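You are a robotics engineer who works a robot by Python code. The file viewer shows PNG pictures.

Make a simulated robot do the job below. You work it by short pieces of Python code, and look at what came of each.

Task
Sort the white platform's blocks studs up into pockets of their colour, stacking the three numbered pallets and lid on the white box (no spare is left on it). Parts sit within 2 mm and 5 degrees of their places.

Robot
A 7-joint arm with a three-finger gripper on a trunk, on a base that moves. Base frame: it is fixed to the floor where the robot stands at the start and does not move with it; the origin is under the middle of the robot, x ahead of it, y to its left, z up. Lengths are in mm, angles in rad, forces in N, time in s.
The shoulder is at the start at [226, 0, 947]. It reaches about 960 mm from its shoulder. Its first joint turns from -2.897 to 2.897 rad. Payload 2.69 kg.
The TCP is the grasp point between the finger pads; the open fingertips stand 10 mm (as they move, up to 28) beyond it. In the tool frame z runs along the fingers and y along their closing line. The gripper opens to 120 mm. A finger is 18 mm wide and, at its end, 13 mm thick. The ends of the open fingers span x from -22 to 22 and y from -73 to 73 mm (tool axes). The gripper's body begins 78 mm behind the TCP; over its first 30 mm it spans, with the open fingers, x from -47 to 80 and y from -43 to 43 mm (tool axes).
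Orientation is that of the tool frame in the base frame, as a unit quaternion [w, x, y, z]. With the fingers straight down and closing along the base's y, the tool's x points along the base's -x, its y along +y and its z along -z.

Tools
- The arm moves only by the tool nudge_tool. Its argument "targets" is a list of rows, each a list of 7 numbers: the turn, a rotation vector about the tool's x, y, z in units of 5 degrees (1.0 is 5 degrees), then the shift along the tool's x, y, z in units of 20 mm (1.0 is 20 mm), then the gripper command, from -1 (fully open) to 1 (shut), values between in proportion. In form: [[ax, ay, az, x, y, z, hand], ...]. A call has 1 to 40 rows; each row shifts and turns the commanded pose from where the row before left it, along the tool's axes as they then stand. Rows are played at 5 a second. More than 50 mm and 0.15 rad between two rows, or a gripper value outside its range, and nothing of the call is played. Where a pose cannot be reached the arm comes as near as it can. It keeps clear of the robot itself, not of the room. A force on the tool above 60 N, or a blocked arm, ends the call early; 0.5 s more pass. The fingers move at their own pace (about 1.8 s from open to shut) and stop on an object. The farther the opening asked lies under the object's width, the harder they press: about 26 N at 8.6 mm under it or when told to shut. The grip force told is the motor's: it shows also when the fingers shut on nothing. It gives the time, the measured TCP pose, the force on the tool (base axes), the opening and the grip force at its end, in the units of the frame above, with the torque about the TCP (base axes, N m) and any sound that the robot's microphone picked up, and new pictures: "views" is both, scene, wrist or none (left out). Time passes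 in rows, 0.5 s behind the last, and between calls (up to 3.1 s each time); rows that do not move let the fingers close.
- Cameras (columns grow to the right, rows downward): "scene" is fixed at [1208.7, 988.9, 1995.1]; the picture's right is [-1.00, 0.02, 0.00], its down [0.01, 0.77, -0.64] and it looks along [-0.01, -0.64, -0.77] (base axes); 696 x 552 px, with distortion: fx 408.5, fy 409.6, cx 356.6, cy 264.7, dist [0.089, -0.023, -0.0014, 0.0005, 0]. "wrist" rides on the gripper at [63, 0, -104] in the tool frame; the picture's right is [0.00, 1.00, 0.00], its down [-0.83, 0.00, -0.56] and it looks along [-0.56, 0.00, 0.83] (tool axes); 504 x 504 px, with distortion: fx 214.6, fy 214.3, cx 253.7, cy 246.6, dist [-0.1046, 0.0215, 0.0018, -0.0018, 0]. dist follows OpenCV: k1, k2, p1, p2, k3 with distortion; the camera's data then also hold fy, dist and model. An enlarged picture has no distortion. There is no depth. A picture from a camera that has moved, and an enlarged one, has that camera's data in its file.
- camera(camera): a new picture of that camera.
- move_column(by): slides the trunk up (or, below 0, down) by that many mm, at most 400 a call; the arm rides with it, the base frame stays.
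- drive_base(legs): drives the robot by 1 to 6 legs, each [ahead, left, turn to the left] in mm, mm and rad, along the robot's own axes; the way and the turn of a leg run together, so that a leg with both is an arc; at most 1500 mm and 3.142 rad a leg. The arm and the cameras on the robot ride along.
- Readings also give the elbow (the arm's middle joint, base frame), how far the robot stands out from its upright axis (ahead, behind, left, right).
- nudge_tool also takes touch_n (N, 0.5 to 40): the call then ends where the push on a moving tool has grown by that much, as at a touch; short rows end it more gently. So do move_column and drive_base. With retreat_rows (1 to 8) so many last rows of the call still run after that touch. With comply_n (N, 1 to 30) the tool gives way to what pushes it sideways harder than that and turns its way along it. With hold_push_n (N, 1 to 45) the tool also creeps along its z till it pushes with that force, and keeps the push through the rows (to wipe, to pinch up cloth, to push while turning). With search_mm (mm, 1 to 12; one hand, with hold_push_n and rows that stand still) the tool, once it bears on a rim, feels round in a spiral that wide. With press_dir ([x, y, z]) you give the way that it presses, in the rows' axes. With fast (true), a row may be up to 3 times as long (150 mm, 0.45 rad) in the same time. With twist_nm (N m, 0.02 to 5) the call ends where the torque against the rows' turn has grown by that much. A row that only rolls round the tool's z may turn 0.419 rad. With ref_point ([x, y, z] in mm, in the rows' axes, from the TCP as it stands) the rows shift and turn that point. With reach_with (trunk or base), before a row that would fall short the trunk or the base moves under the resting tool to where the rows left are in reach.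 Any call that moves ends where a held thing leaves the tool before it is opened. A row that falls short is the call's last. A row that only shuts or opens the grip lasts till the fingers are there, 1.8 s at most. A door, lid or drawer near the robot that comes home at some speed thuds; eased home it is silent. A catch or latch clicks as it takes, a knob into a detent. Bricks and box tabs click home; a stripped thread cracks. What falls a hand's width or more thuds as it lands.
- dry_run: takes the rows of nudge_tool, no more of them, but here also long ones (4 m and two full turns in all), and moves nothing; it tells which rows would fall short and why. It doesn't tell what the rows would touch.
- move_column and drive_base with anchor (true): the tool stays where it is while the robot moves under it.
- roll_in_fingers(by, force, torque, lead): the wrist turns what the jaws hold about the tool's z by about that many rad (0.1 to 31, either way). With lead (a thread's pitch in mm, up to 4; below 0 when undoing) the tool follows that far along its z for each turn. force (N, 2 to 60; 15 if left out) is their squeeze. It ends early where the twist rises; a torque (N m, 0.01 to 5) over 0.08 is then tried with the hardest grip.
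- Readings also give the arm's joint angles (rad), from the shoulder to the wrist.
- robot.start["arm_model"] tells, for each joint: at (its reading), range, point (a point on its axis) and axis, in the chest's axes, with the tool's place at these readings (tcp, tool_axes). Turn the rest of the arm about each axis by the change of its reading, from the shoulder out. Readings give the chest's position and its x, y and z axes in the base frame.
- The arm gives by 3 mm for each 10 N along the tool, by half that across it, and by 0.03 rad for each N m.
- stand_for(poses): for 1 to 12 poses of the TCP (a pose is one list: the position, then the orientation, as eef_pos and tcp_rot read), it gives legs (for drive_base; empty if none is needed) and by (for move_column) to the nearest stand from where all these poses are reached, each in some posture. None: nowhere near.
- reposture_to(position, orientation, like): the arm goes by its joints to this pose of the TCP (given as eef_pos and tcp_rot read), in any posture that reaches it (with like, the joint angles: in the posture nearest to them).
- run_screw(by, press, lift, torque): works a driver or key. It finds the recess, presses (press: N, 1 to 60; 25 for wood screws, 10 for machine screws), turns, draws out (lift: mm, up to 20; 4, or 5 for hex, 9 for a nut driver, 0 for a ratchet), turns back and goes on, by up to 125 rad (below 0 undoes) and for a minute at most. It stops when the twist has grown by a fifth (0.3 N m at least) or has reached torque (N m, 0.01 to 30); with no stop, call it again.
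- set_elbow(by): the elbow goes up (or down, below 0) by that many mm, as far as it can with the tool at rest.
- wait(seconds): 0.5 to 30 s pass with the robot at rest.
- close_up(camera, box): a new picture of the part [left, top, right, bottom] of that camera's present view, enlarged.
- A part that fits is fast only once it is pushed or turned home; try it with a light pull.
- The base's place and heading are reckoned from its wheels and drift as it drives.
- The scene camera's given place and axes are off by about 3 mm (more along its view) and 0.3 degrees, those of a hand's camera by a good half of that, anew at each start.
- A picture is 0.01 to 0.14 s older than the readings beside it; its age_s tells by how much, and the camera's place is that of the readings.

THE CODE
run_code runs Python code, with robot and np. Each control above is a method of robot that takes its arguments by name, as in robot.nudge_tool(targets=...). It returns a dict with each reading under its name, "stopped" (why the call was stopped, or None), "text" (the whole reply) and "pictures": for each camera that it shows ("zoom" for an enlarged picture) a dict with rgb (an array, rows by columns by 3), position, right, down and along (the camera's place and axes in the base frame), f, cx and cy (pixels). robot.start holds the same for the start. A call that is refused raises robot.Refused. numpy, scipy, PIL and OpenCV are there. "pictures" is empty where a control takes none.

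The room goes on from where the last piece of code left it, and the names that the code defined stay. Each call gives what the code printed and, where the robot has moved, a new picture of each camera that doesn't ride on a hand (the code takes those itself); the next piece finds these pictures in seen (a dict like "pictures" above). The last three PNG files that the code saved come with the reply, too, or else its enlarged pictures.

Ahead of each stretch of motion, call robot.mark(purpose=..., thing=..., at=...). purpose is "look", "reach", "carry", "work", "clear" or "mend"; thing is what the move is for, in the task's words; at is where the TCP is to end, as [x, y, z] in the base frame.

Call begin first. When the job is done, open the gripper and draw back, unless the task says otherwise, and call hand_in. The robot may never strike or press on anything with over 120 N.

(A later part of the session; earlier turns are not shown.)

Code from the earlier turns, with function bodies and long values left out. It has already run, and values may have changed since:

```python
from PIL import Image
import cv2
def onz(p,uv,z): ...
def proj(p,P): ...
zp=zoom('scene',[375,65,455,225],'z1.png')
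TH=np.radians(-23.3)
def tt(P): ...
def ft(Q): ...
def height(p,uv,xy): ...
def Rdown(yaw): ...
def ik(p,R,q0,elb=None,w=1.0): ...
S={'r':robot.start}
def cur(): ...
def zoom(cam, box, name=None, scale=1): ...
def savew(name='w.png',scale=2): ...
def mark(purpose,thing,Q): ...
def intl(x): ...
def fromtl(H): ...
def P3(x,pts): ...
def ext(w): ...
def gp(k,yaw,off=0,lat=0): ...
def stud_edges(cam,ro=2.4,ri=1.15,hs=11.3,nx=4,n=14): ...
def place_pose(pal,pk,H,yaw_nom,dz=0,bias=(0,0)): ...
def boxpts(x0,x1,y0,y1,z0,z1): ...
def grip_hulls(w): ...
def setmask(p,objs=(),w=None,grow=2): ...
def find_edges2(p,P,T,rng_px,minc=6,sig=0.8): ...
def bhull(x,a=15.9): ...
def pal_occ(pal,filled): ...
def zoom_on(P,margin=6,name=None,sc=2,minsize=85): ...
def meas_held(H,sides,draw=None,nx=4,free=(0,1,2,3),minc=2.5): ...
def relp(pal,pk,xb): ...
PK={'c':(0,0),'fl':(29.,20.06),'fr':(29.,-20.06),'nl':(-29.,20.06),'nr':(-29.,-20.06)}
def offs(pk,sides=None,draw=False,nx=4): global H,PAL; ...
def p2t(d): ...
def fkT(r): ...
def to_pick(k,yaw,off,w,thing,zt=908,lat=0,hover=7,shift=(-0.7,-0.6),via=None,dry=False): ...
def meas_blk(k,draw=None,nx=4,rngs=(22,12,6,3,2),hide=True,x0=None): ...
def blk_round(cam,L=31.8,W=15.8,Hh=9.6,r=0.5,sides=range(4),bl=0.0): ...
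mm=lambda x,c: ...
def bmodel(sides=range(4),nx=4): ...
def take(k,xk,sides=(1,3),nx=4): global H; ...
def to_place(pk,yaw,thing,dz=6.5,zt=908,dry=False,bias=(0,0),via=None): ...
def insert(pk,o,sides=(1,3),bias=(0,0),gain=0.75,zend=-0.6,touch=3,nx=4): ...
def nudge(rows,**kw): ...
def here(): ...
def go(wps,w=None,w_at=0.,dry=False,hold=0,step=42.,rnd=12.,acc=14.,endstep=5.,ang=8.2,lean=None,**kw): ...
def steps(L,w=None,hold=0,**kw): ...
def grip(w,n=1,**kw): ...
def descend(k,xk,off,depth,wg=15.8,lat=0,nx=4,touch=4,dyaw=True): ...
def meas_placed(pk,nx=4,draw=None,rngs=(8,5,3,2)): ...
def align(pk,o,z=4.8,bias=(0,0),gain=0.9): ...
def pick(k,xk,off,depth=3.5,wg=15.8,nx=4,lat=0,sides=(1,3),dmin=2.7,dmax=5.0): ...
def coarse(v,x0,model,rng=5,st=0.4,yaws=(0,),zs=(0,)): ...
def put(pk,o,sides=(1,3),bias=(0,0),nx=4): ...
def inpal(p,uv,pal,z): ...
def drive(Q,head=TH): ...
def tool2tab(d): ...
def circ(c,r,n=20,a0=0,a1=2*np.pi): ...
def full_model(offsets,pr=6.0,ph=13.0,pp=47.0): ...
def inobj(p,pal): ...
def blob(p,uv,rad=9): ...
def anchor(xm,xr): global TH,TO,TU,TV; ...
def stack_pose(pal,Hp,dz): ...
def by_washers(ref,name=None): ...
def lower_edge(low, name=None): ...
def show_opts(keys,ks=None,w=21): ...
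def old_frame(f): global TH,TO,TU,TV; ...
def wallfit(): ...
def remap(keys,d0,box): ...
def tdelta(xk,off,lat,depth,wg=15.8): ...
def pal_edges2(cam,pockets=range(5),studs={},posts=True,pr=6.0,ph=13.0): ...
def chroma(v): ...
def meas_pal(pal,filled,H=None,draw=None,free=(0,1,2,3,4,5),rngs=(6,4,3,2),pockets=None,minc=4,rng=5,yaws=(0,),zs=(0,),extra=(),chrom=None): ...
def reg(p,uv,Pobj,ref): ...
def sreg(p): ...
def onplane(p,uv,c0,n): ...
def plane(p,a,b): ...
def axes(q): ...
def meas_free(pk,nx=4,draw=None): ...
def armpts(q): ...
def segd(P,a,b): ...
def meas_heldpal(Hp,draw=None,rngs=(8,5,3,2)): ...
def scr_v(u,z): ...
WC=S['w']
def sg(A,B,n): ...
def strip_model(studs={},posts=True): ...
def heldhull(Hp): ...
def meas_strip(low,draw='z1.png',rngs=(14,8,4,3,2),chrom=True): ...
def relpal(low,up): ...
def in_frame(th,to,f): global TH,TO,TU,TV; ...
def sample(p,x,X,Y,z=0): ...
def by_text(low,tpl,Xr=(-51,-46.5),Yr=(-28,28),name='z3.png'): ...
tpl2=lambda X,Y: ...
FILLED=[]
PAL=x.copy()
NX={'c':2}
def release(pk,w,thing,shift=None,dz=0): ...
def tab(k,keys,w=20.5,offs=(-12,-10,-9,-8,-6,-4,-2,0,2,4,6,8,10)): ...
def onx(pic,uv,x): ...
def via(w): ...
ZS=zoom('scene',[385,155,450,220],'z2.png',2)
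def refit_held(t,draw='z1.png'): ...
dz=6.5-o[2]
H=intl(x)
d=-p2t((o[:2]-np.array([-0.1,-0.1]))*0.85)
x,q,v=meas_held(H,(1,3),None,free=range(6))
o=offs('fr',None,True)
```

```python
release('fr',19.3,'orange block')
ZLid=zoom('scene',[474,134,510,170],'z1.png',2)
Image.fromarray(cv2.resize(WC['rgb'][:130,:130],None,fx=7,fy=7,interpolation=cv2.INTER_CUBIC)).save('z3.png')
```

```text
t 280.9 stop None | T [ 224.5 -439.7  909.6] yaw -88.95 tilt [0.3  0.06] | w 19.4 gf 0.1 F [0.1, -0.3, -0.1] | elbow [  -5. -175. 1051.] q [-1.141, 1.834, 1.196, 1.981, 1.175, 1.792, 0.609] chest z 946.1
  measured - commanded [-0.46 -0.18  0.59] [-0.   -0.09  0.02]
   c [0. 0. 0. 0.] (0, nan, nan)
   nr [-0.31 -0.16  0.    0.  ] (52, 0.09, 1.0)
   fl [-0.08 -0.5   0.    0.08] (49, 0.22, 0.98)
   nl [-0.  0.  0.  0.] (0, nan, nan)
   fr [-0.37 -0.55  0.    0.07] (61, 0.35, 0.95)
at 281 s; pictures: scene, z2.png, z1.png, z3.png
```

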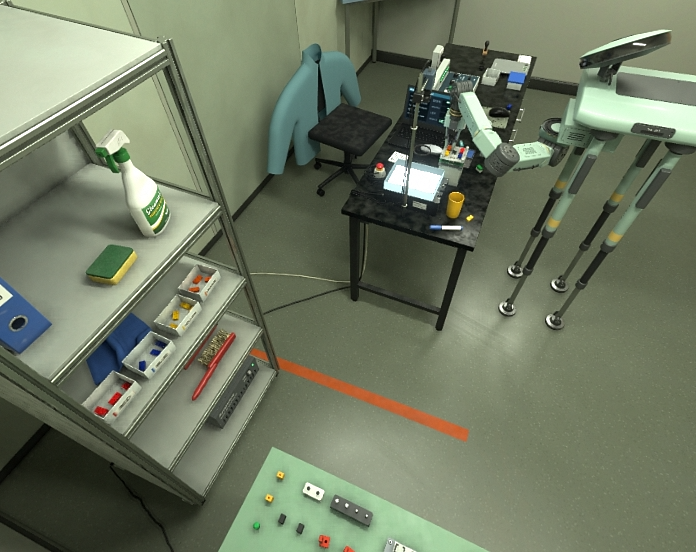

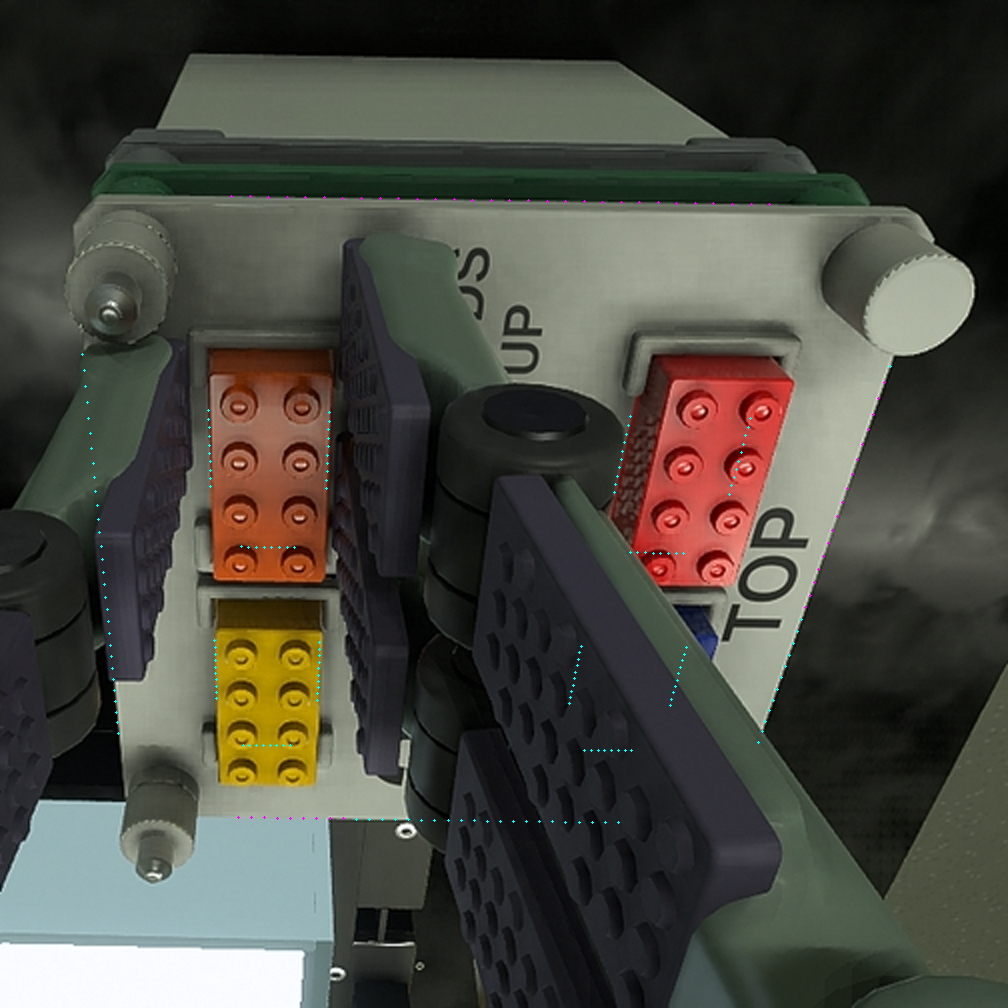

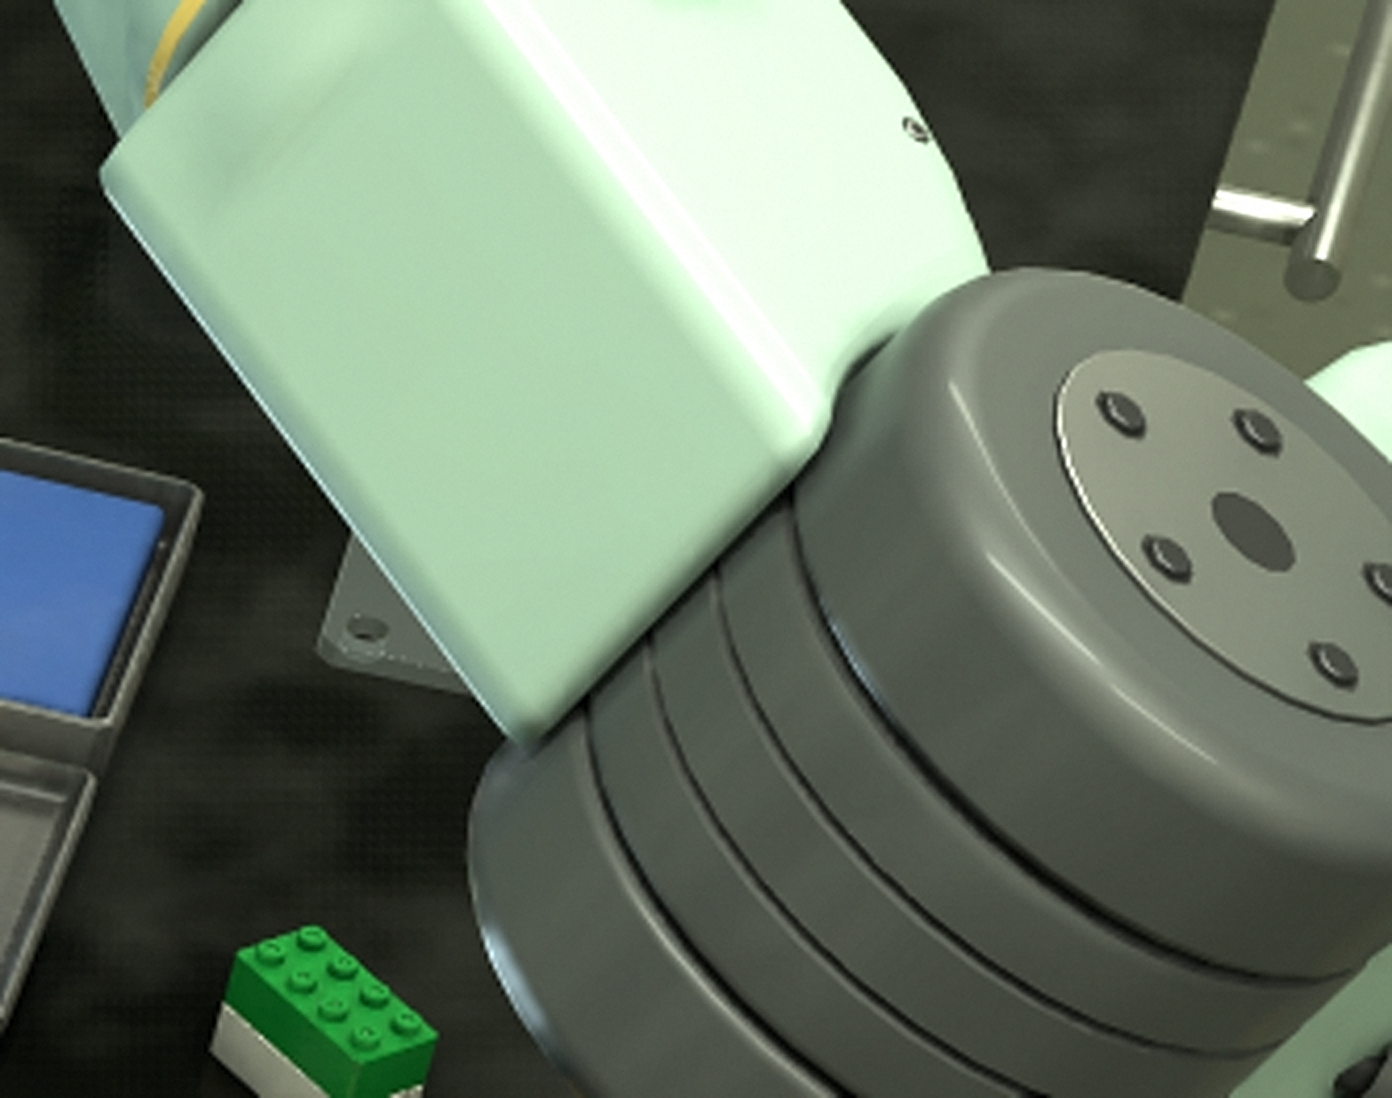

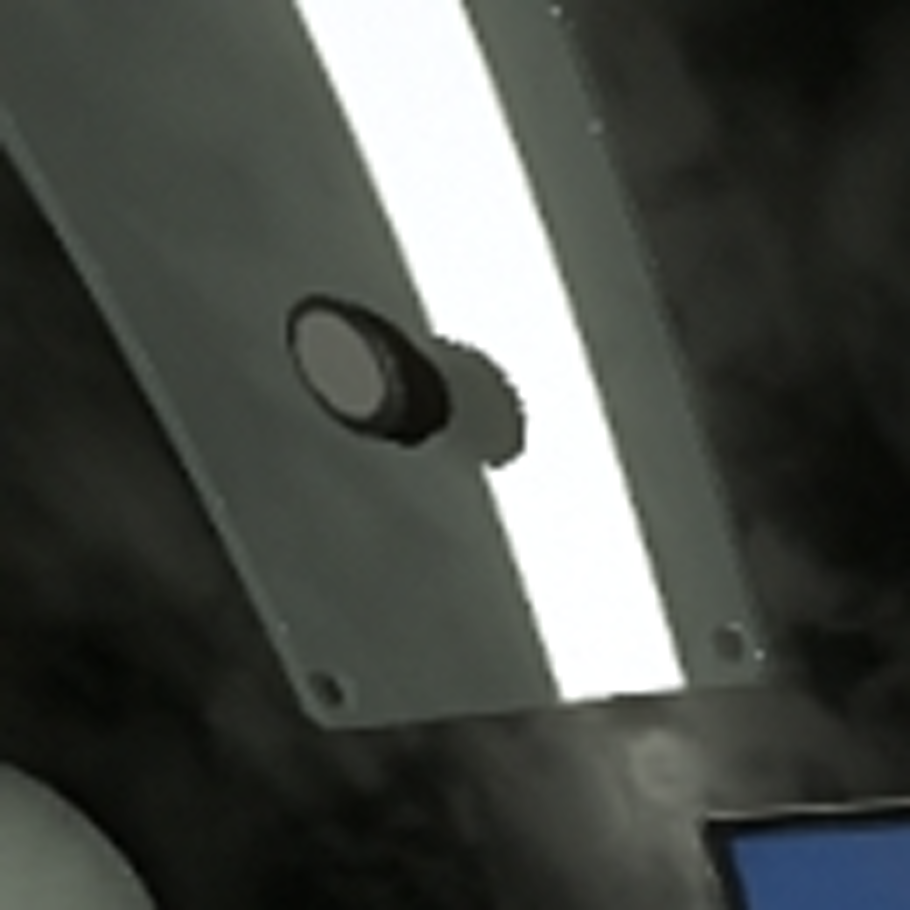

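```python
h1,h2=[tt(onz(WC,(np.array(a)+.5)/7-.5,743.))[:2] for a in [(327,689),(731,643)]];d=h2-h1
yl=np.degrees(np.arctan2(d[1],d[0]))-90;cl=(h1+h2)/2-47*np.array([np.cos(np.radians(yl)),np.sin(np.radians(yl))]);print(np.linalg.norm(d),yl,cl)
print('knob top',tt(height(WC,(np.array((338,363))+.5)/7-.5,ft([*cl,0]))))
LID=np.r_[cl,743.,yl,0,0]
a=ZS;print(tt(a['position']))
Image.fromarray(cv2.resize(zp['rgb'][255:335,560:665],None,fx=10,fy=10,interpolation=cv2.INTER_CUBIC)).save('z1.png')
r=S['r'];q=np.array(r['joint angles']);ch=np.array(r['chest position']);CA=np.array(r['chest axes']).T
for yaw in (2,-88):
  for elb in (960,1000,1040):
    q2,e=ik(CA.T@(ft([*cl,778])-ch),CA.T@Rdown(TH+np.radians(yaw)),q,elb-ch[2],0.1);A=armpts(q2);print(yaw,elb,round(e,1),q2.round(2),A[3].round(0),A[4].round(0))
p=here()
for yaw in (yl,yl-90):
    P=go([[p[0],p[1],938,p[3]],[130,-520,945,(p[3]+yaw)/2],[cl[0],cl[1],880,yaw],[cl[0],cl[1],778,yaw]],w=45,w_at=1,dry=True)
```

```text
94.74307237180415 1.2351814738490816 [  42.86 -686.63]
knob top [  42.89 -686.64  760.86]
[  52.98 1208.27 1995.1 ]
2 960 0.0 [-0.46  1.59  1.35  2.43  1.39  1.7  -2.03] [ 158. -348.  960.] [ 143. -465.  981.]
2 1000 0.0 [-0.49  1.7   1.39  2.43  1.35  1.59 -2.01] [ 151. -342. 1000.] [ 138. -461. 1010.]
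2 1040 0.0 [-0.5   1.82  1.43  2.43  1.3   1.47 -1.98] [ 141. -340. 1040.] [ 131. -460. 1038.]
-88 960 0.0 [-0.46  1.59  1.35  2.43  1.39  1.7  -0.46] [ 158. -348.  960.] [ 143. -465.  981.]
-88 1000 0.0 [-0.49  1.7   1.39  2.43  1.35  1.59 -0.43] [ 151. -342. 1000.] [ 138. -461. 1010.]
-88 1040 0.0 [-0.5   1.82  1.43  2.43  1.3   1.47 -0.41] [ 141. -340. 1040.] [ 131. -460. 1038.]
DRY 17 every row is in reach
[[ 224.67 -439.74  922.66  -88.84]
 [ 216.32 -446.81  938.43  -84.88]
 [ 200.15 -460.52  939.83  -77.2 ]
 [ 183.17 -474.92  941.08  -69.13]
 [ 166.19 -489.32  942.33  -61.06]
 [ 149.2  -503.72  943.58  -52.99]
 [ 132.31 -519.07  944.04  -44.92]
 [ 116.45 -545.92  934.89  -36.85]
 [ 100.86 -575.73  923.26  -28.78]
 [  85.27 -605.54  911.63  -20.71]
 [  69.68 -635.35  900.    -12.64]
 [  54.09 -665.16  888.35   -4.58]
 [  43.02 -686.32  862.74    1.15]
 [  42.86 -686.63  829.36    1.24]
 [  42.86 -686.63  804.11    1.24]
 [  42.86 -686.63  786.99    1.24]
 [  42.86 -686.63  778.      1.24]]
DRY 14 every row is in reach
[[ 224.48 -439.89  922.24  -88.97]
 [ 211.51 -450.89  938.58  -88.95]
 [ 182.44 -475.54  941.13  -88.92]
 [ 151.61 -501.7   943.39  -88.89]
 [ 124.58 -531.06  940.43  -88.86]
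 [ 106.52 -564.9   927.48  -88.84]
 [  88.78 -598.82  914.25  -88.82]
 [  71.05 -632.73  901.02  -88.8 ]
 [  53.33 -666.62  887.7   -88.78]
 [  42.96 -686.44  859.75  -88.76]
 [  42.86 -686.63  827.6   -88.76]
 [  42.86 -686.63  803.26  -88.76]
 [  42.86 -686.63  786.73  -88.76]
 [  42.86 -686.63  778.    -88.76]]
at 281 s; pictures: scene, z1.png
```

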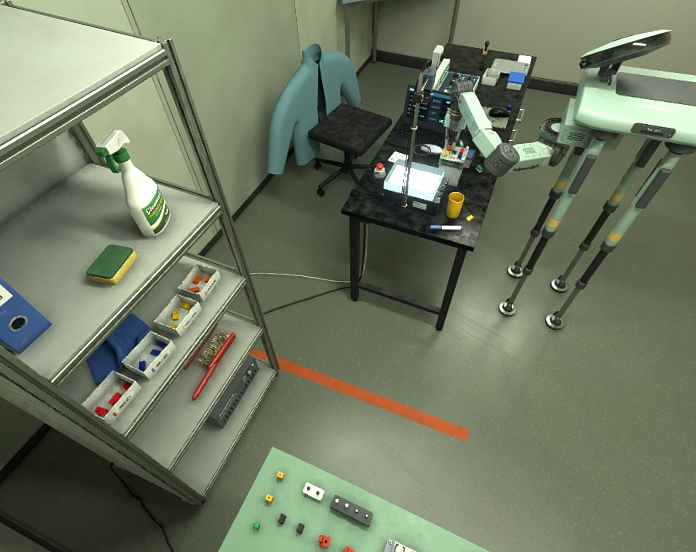

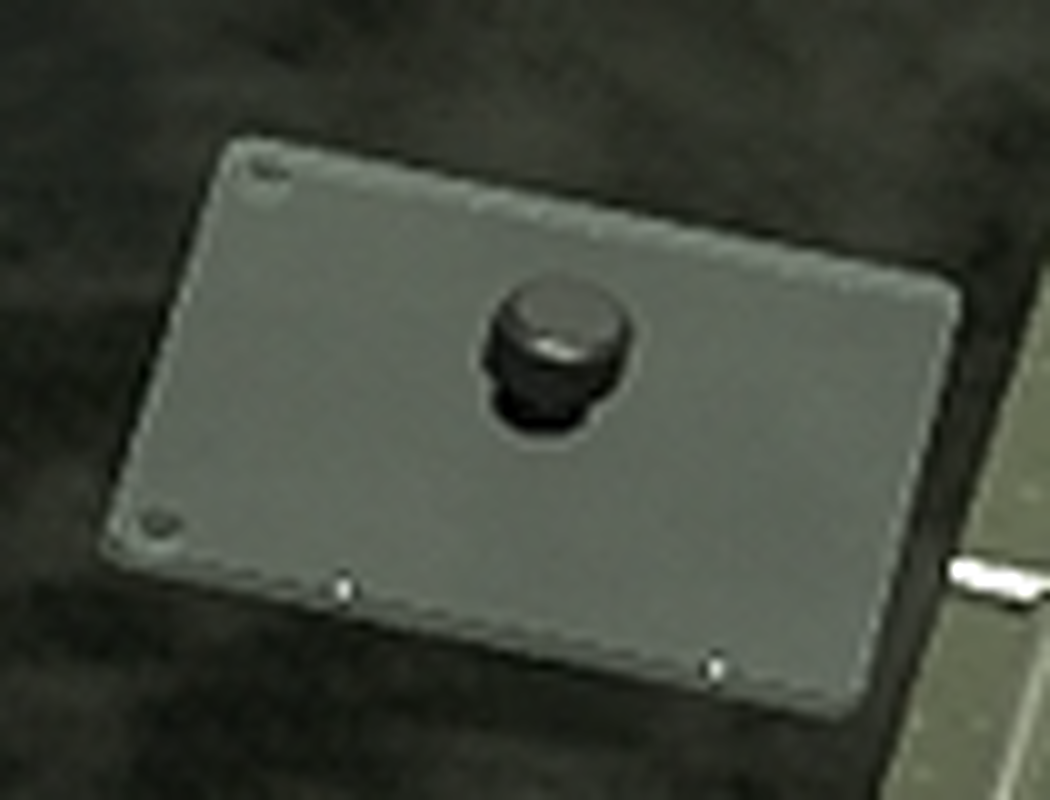

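```python
p=here();mark('reach','lid',[cl[0],cl[1],776])
r=go([[p[0],p[1],940,p[3]],[190,-462,975,-75]],w=60,w_at=0.95,rnd=7,acc=12,endstep=9)
x,q,v=meas_pal(PAL,FILLED,None,None,rng=5);PAL=x.copy();print(PAL,q)
for k in FILLED: print(k,*meas_free(k,nx=NX.get(k,4)))
P3Z=zoom_on(P3(PAL,boxpts(-54,54,-54,54,0,0)),10,'z1.png')
ZS=zoom('scene',[436,136,480,180],'z2.png',2)
```

```text
t 282.5 stop None | T [ 189.9 -462.1  975.2] yaw -75.12 tilt [-0.01  0.17] | w 59.4 gf 0.0 F [-0.4, -0.4, -0.6] | elbow [ -20. -189. 1100.] q [-1.162, 1.972, 1.077, 1.967, 0.993, 1.827, 0.318] chest z 946.1
  measured - commanded [-0.08 -0.1   0.24] [ 0.17  0.01 -0.12]
[ 194.7  -410.3   878.69    0.23    0.14   -0.15] (99, 0.03, 1.0)
c [-0.2  -1.27  0.   -1.28] (32, 0.2, 0.97) [-0.18 -1.63  0.64 -1.28]
nr [-0.09 -0.16  0.    0.05] (92, 0.07, 1.0) [-0.09 -0.16  0.    0.05]
fl [-0.19 -0.72  0.    0.07] (34, 0.29, 0.97) [-0.16 -0.83  0.17  0.42]
nl [ 0.15 -0.84  0.    0.13] (78, 0.31, 1.0) [ 0.04 -0.51 -0.48  0.21]
fr [-0.12  0.1  -0.    0.07] (74, 0.1, 1.0) [-0.16 -0.08  0.37  0.07]
at 283 s; pictures: scene, z1.png, z2.png
```

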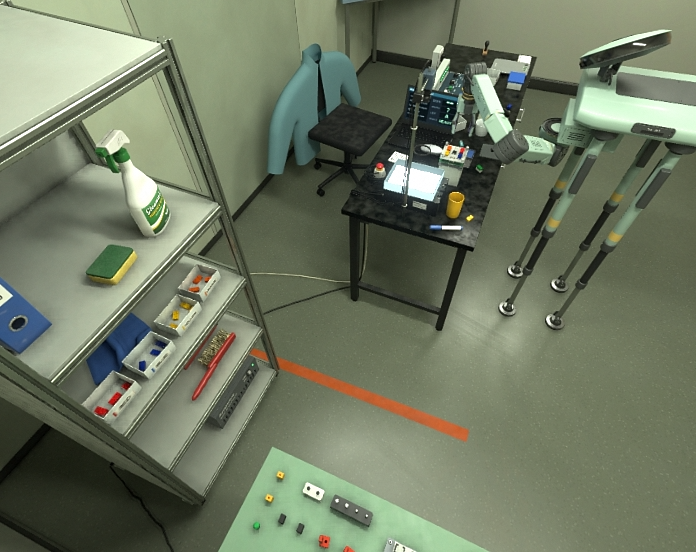

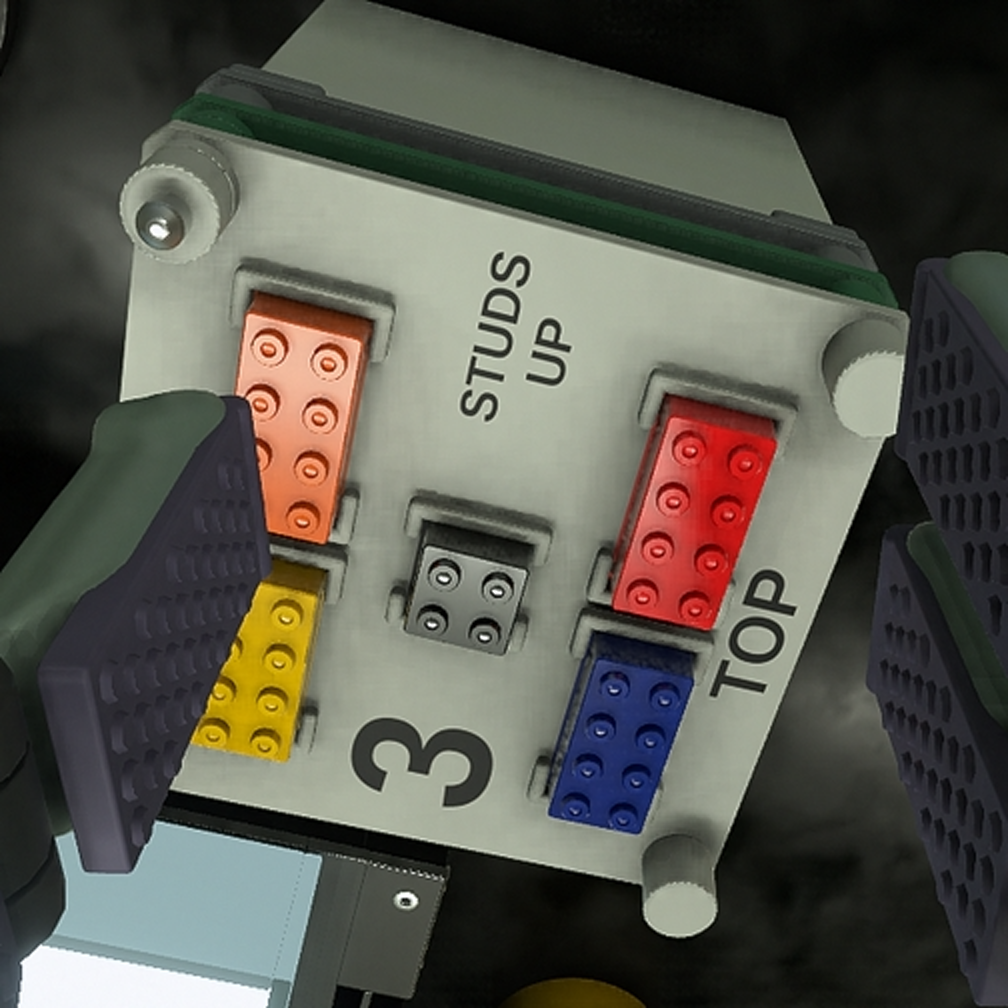

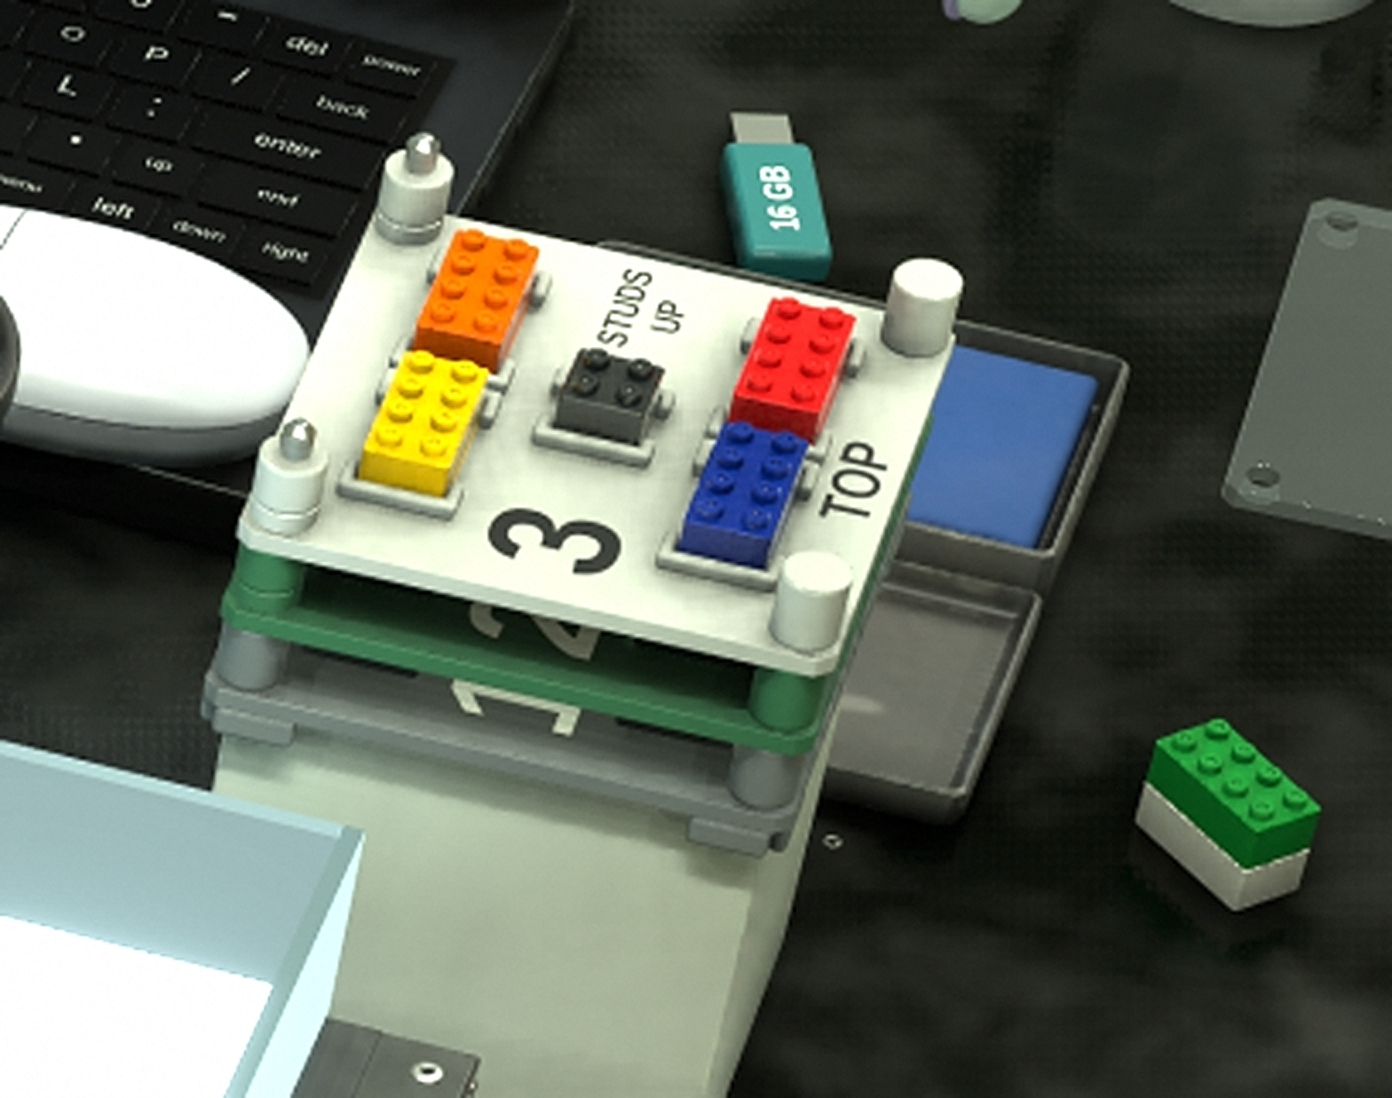

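```python
import inspect
print(here(), LID, PAL)
```

```text
[ 189.98 -462.03  975.07  -75.04] [  42.86 -686.63  743.      1.24    0.      0.  ] [ 194.7  -410.3   878.69    0.23    0.14   -0.15]
at 283 s; pictures: none, as the robot has not moved
```

```python
r=robot.camera(camera='scene');sp=r['pictures']['scene']
Image.fromarray(cv2.resize(sp['rgb'],None,fx=2,fy=2,interpolation=cv2.INTER_CUBIC)).save('s.png')
savew()
q=proj(sreg(sp),np.array([[42.9,-686.6,750],[195,-410,880]]));print(q)
z=zoom('scene',[q[0][0]-30,q[0][1]-30,q[0][0]+30,q[0][1]+30],'z.png',2)
```

```text
[[587.44 157.38]
 [587.19 172.13]]
at 283 s; pictures: s.png, w.png, z.png
```

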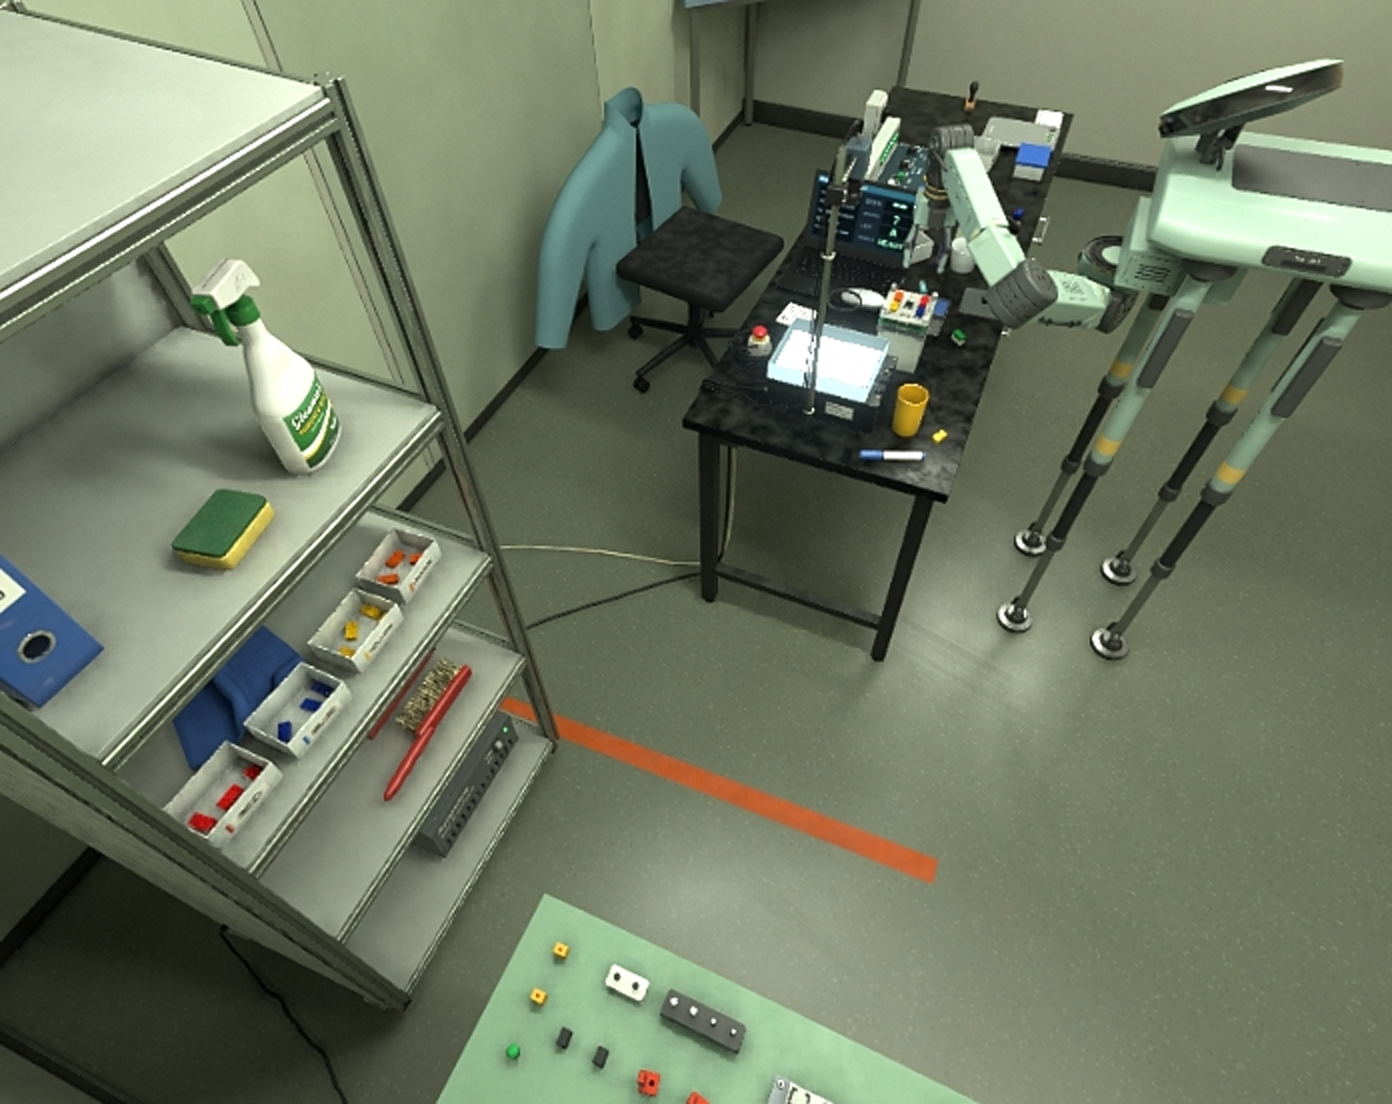

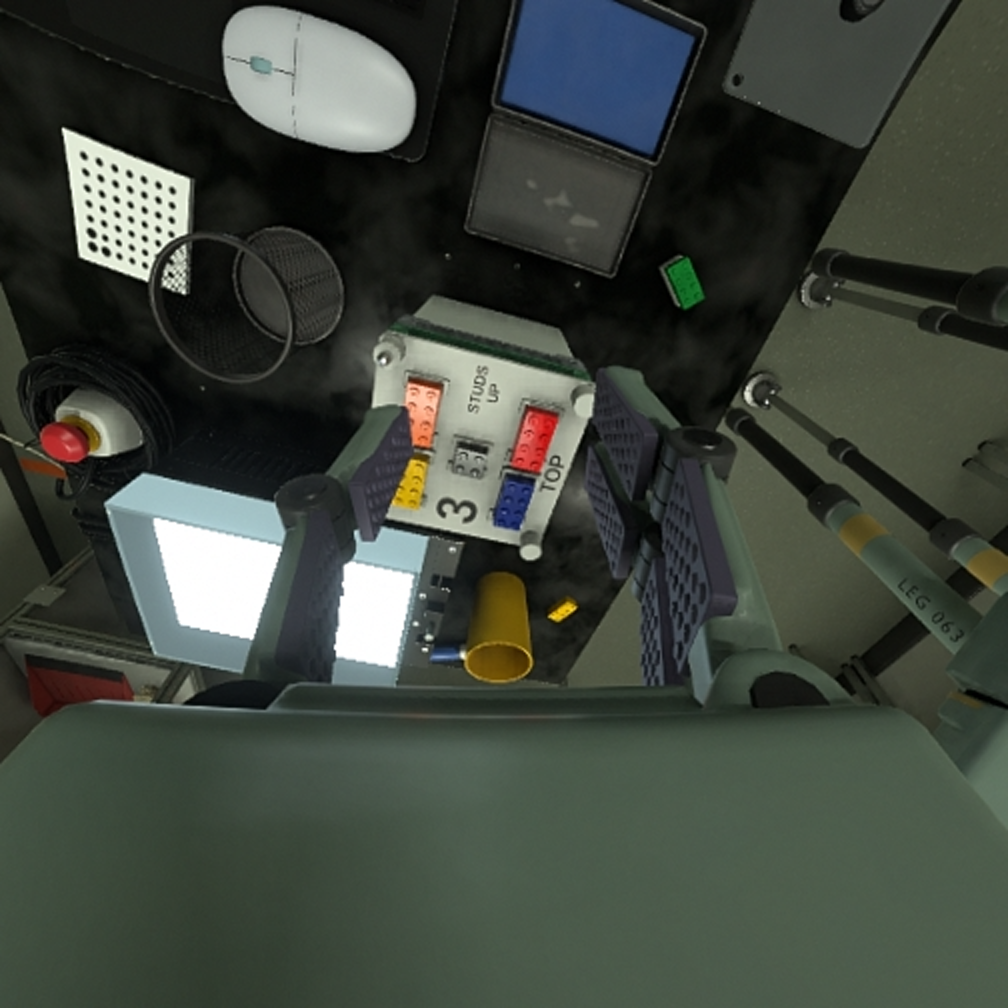

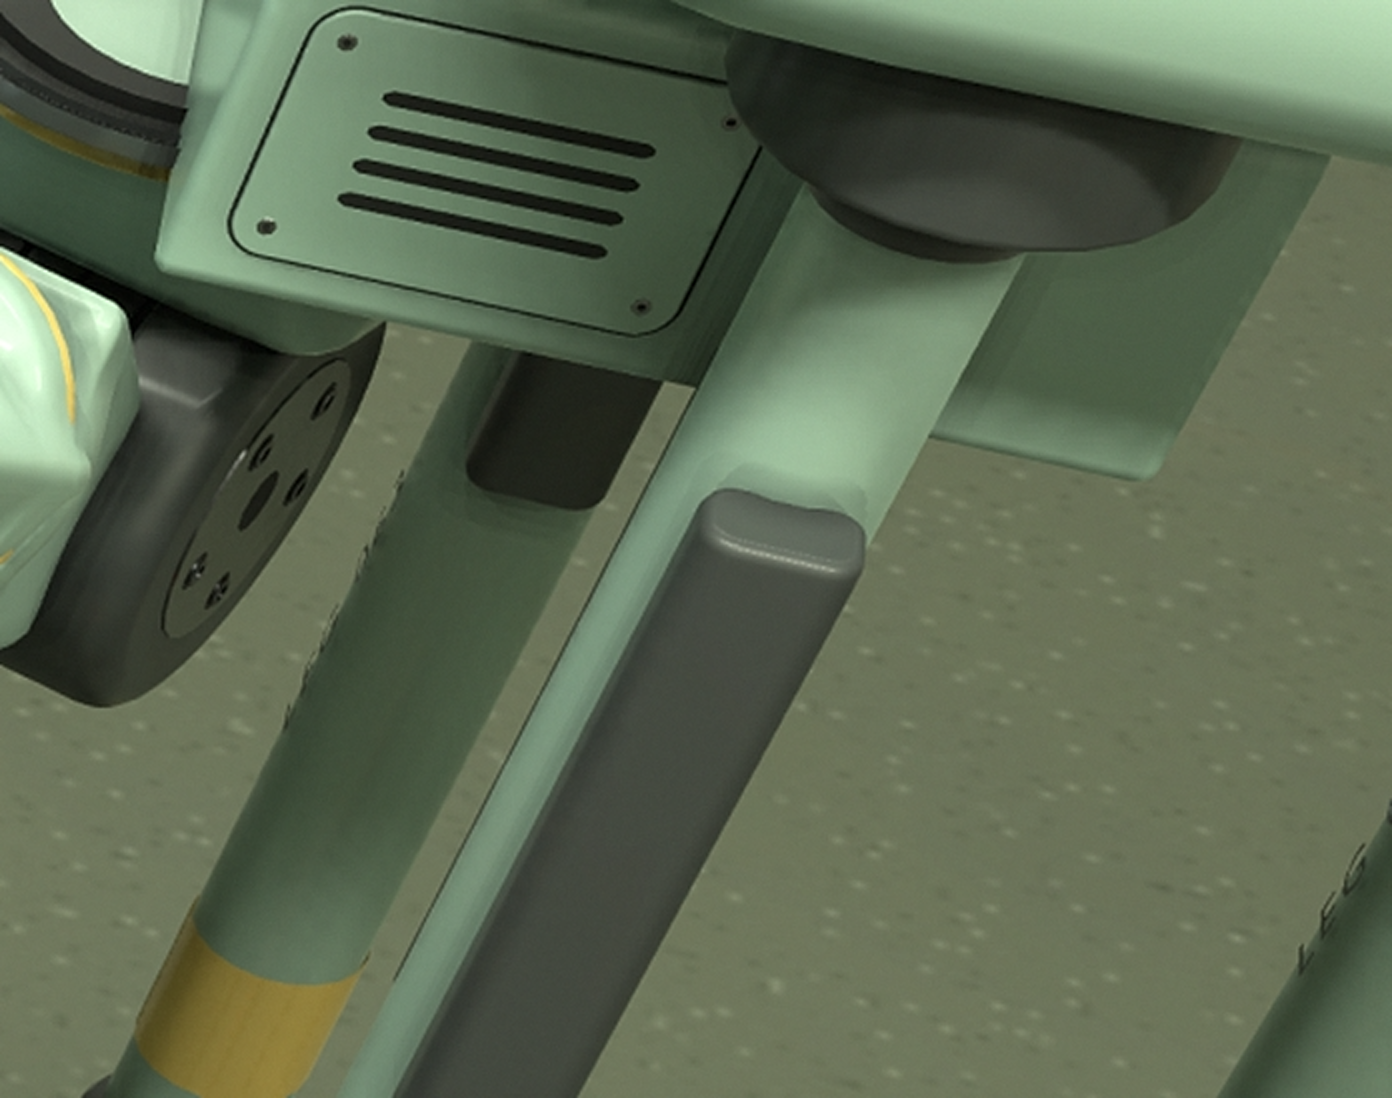

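```python
v=zoom_on(P3(PAL,boxpts(-54,54,-54,54,0,20)),4,'z.png',2)
v2=zoom('wrist',[350,0,490,140],'z2.png',2)
z=zoom('scene',[436,130,510,188],'z3.png',2)
print(PK)
```

```text
{'c': (0, 0), 'fl': (29.0, 20.06), 'fr': (29.0, -20.06), 'nl': (-29.0, 20.06), 'nr': (-29.0, -20.06)}
at 283 s; pictures: z.png, z2.png, z3.png
```

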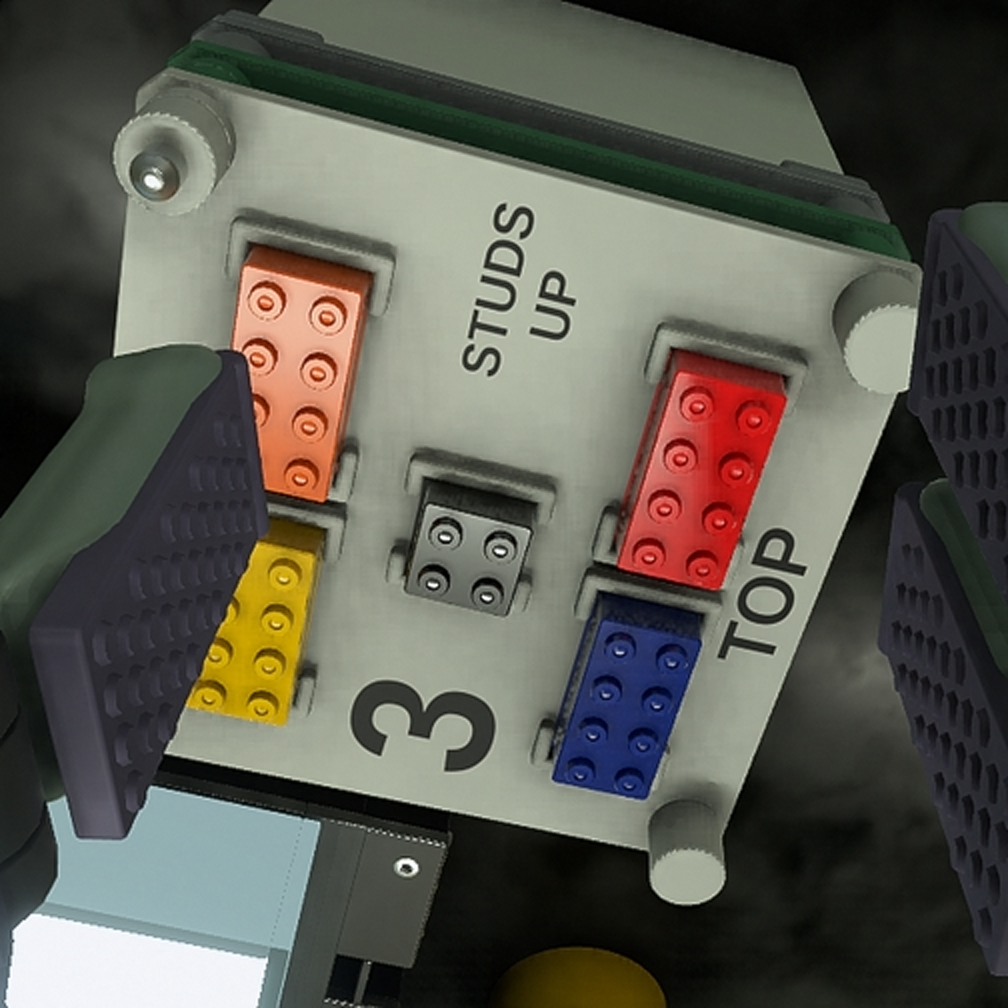

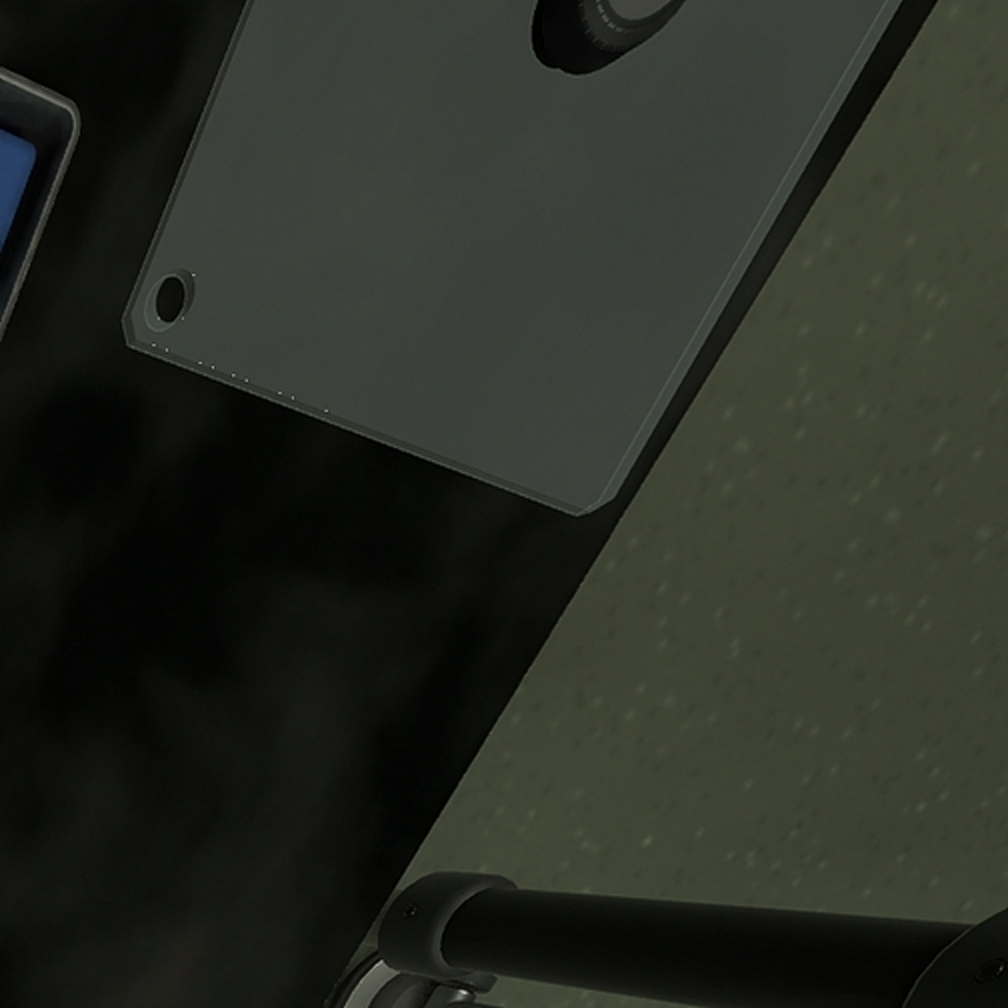

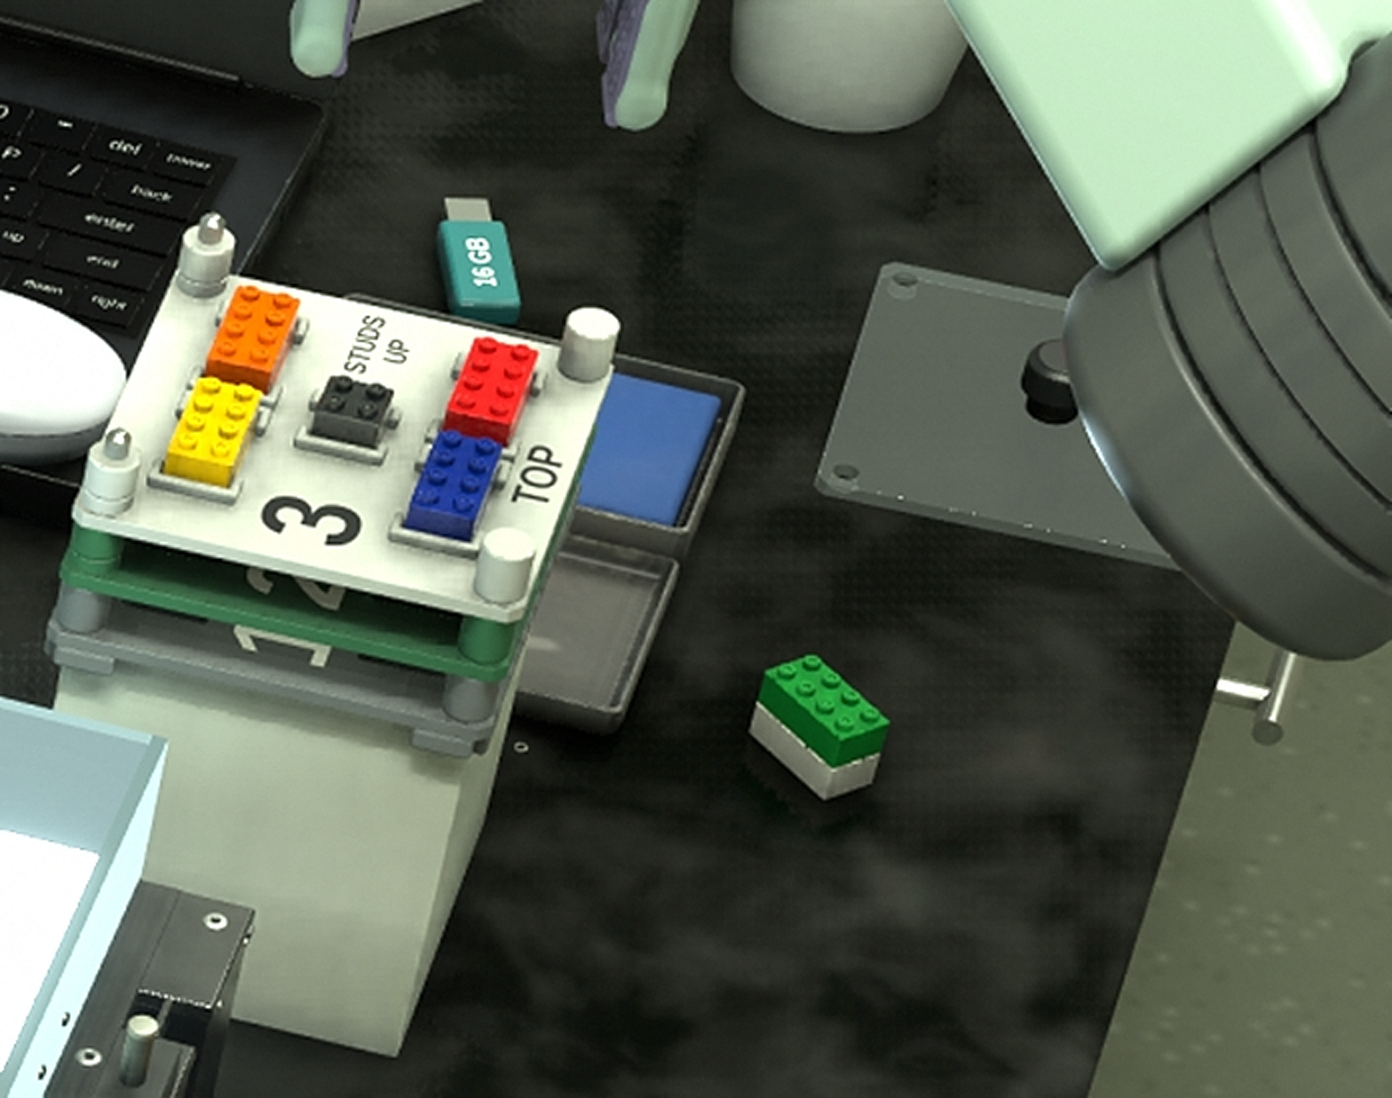

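```python
x,q,v=meas_pal(PAL,FILLED,None,'d.png');print(x,q)
PAL=x
for k in PK:
    try: print(k,meas_free(k,nx=NX.get(k,4),draw='d_%s.png'%k))
    except Exception as e: print(k,e)
ims=[np.array(Image.open('d_%s.png'%k).resize((504,504))) for k in ('c','fl','nl','nr')]
Image.fromarray(np.concatenate([np.concatenate(ims[:2],1),np.concatenate(ims[2:],1)],0)).save('dd.png')
P=go([[120,-590,950,-40],[cl[0],cl[1],880,-5],[cl[0],cl[1],825,1.2]],w=45,dry=True)
print(S['r']['joint angles'], tt(S['r']['elbow']))
```

```text
[ 194.72 -410.28  878.68    0.23    0.14   -0.17] (99, 0.03, 1.0)
c (array([-0.23, -1.26,  0.  , -0.98]), (35, 0.29, 0.89), array([-0.22, -1.49,  0.38, -1.28]))
fl (array([-0.22, -0.74,  0.  ,  0.08]), (34, 0.28, 0.97), array([-0.21, -0.84,  0.15,  0.07]))
fr (array([-0.14,  0.08, -0.  ,  0.08]), (74, 0.11, 1.0), array([-0.18, -0.09,  0.38,  0.07]))
nl (array([ 0.17, -0.84,  0.  ,  0.36]), (78, 0.3, 0.99), array([ 0.05, -0.45, -0.56,  0.4 ]))
nr (array([-0.11, -0.18,  0.  ,  0.06]), (91, 0.07, 0.99), array([-0.11, -0.18,  0.01,  0.06]))
DRY 13 every row is in reach
[[ 184.69 -471.7   973.18  -72.39]
 [ 174.17 -490.93  969.41  -67.12]
 [ 158.94 -518.78  963.95  -59.5 ]
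 [ 142.91 -548.1   958.21  -51.47]
 [ 126.87 -577.35  952.37  -43.45]
 [ 109.9  -602.63  940.81  -35.42]
 [  92.22 -624.81  924.79  -27.39]
 [  74.53 -646.97  908.73  -19.37]
 [  57.27 -668.58  893.07  -11.54]
 [  44.51 -684.56  875.62   -5.09]
 [  42.87 -686.62  850.88   -1.72]
 [  42.86 -686.63  833.92    0.19]
 [  42.86 -686.63  825.      1.2 ]]
[-1.162, 1.972, 1.077, 1.967, 0.993, 1.827, 0.318] [ -20.27 -188.88 1100.2 ]
at 283 s; pictures: scene, d_nl.png, d_nr.png, dd.png
```

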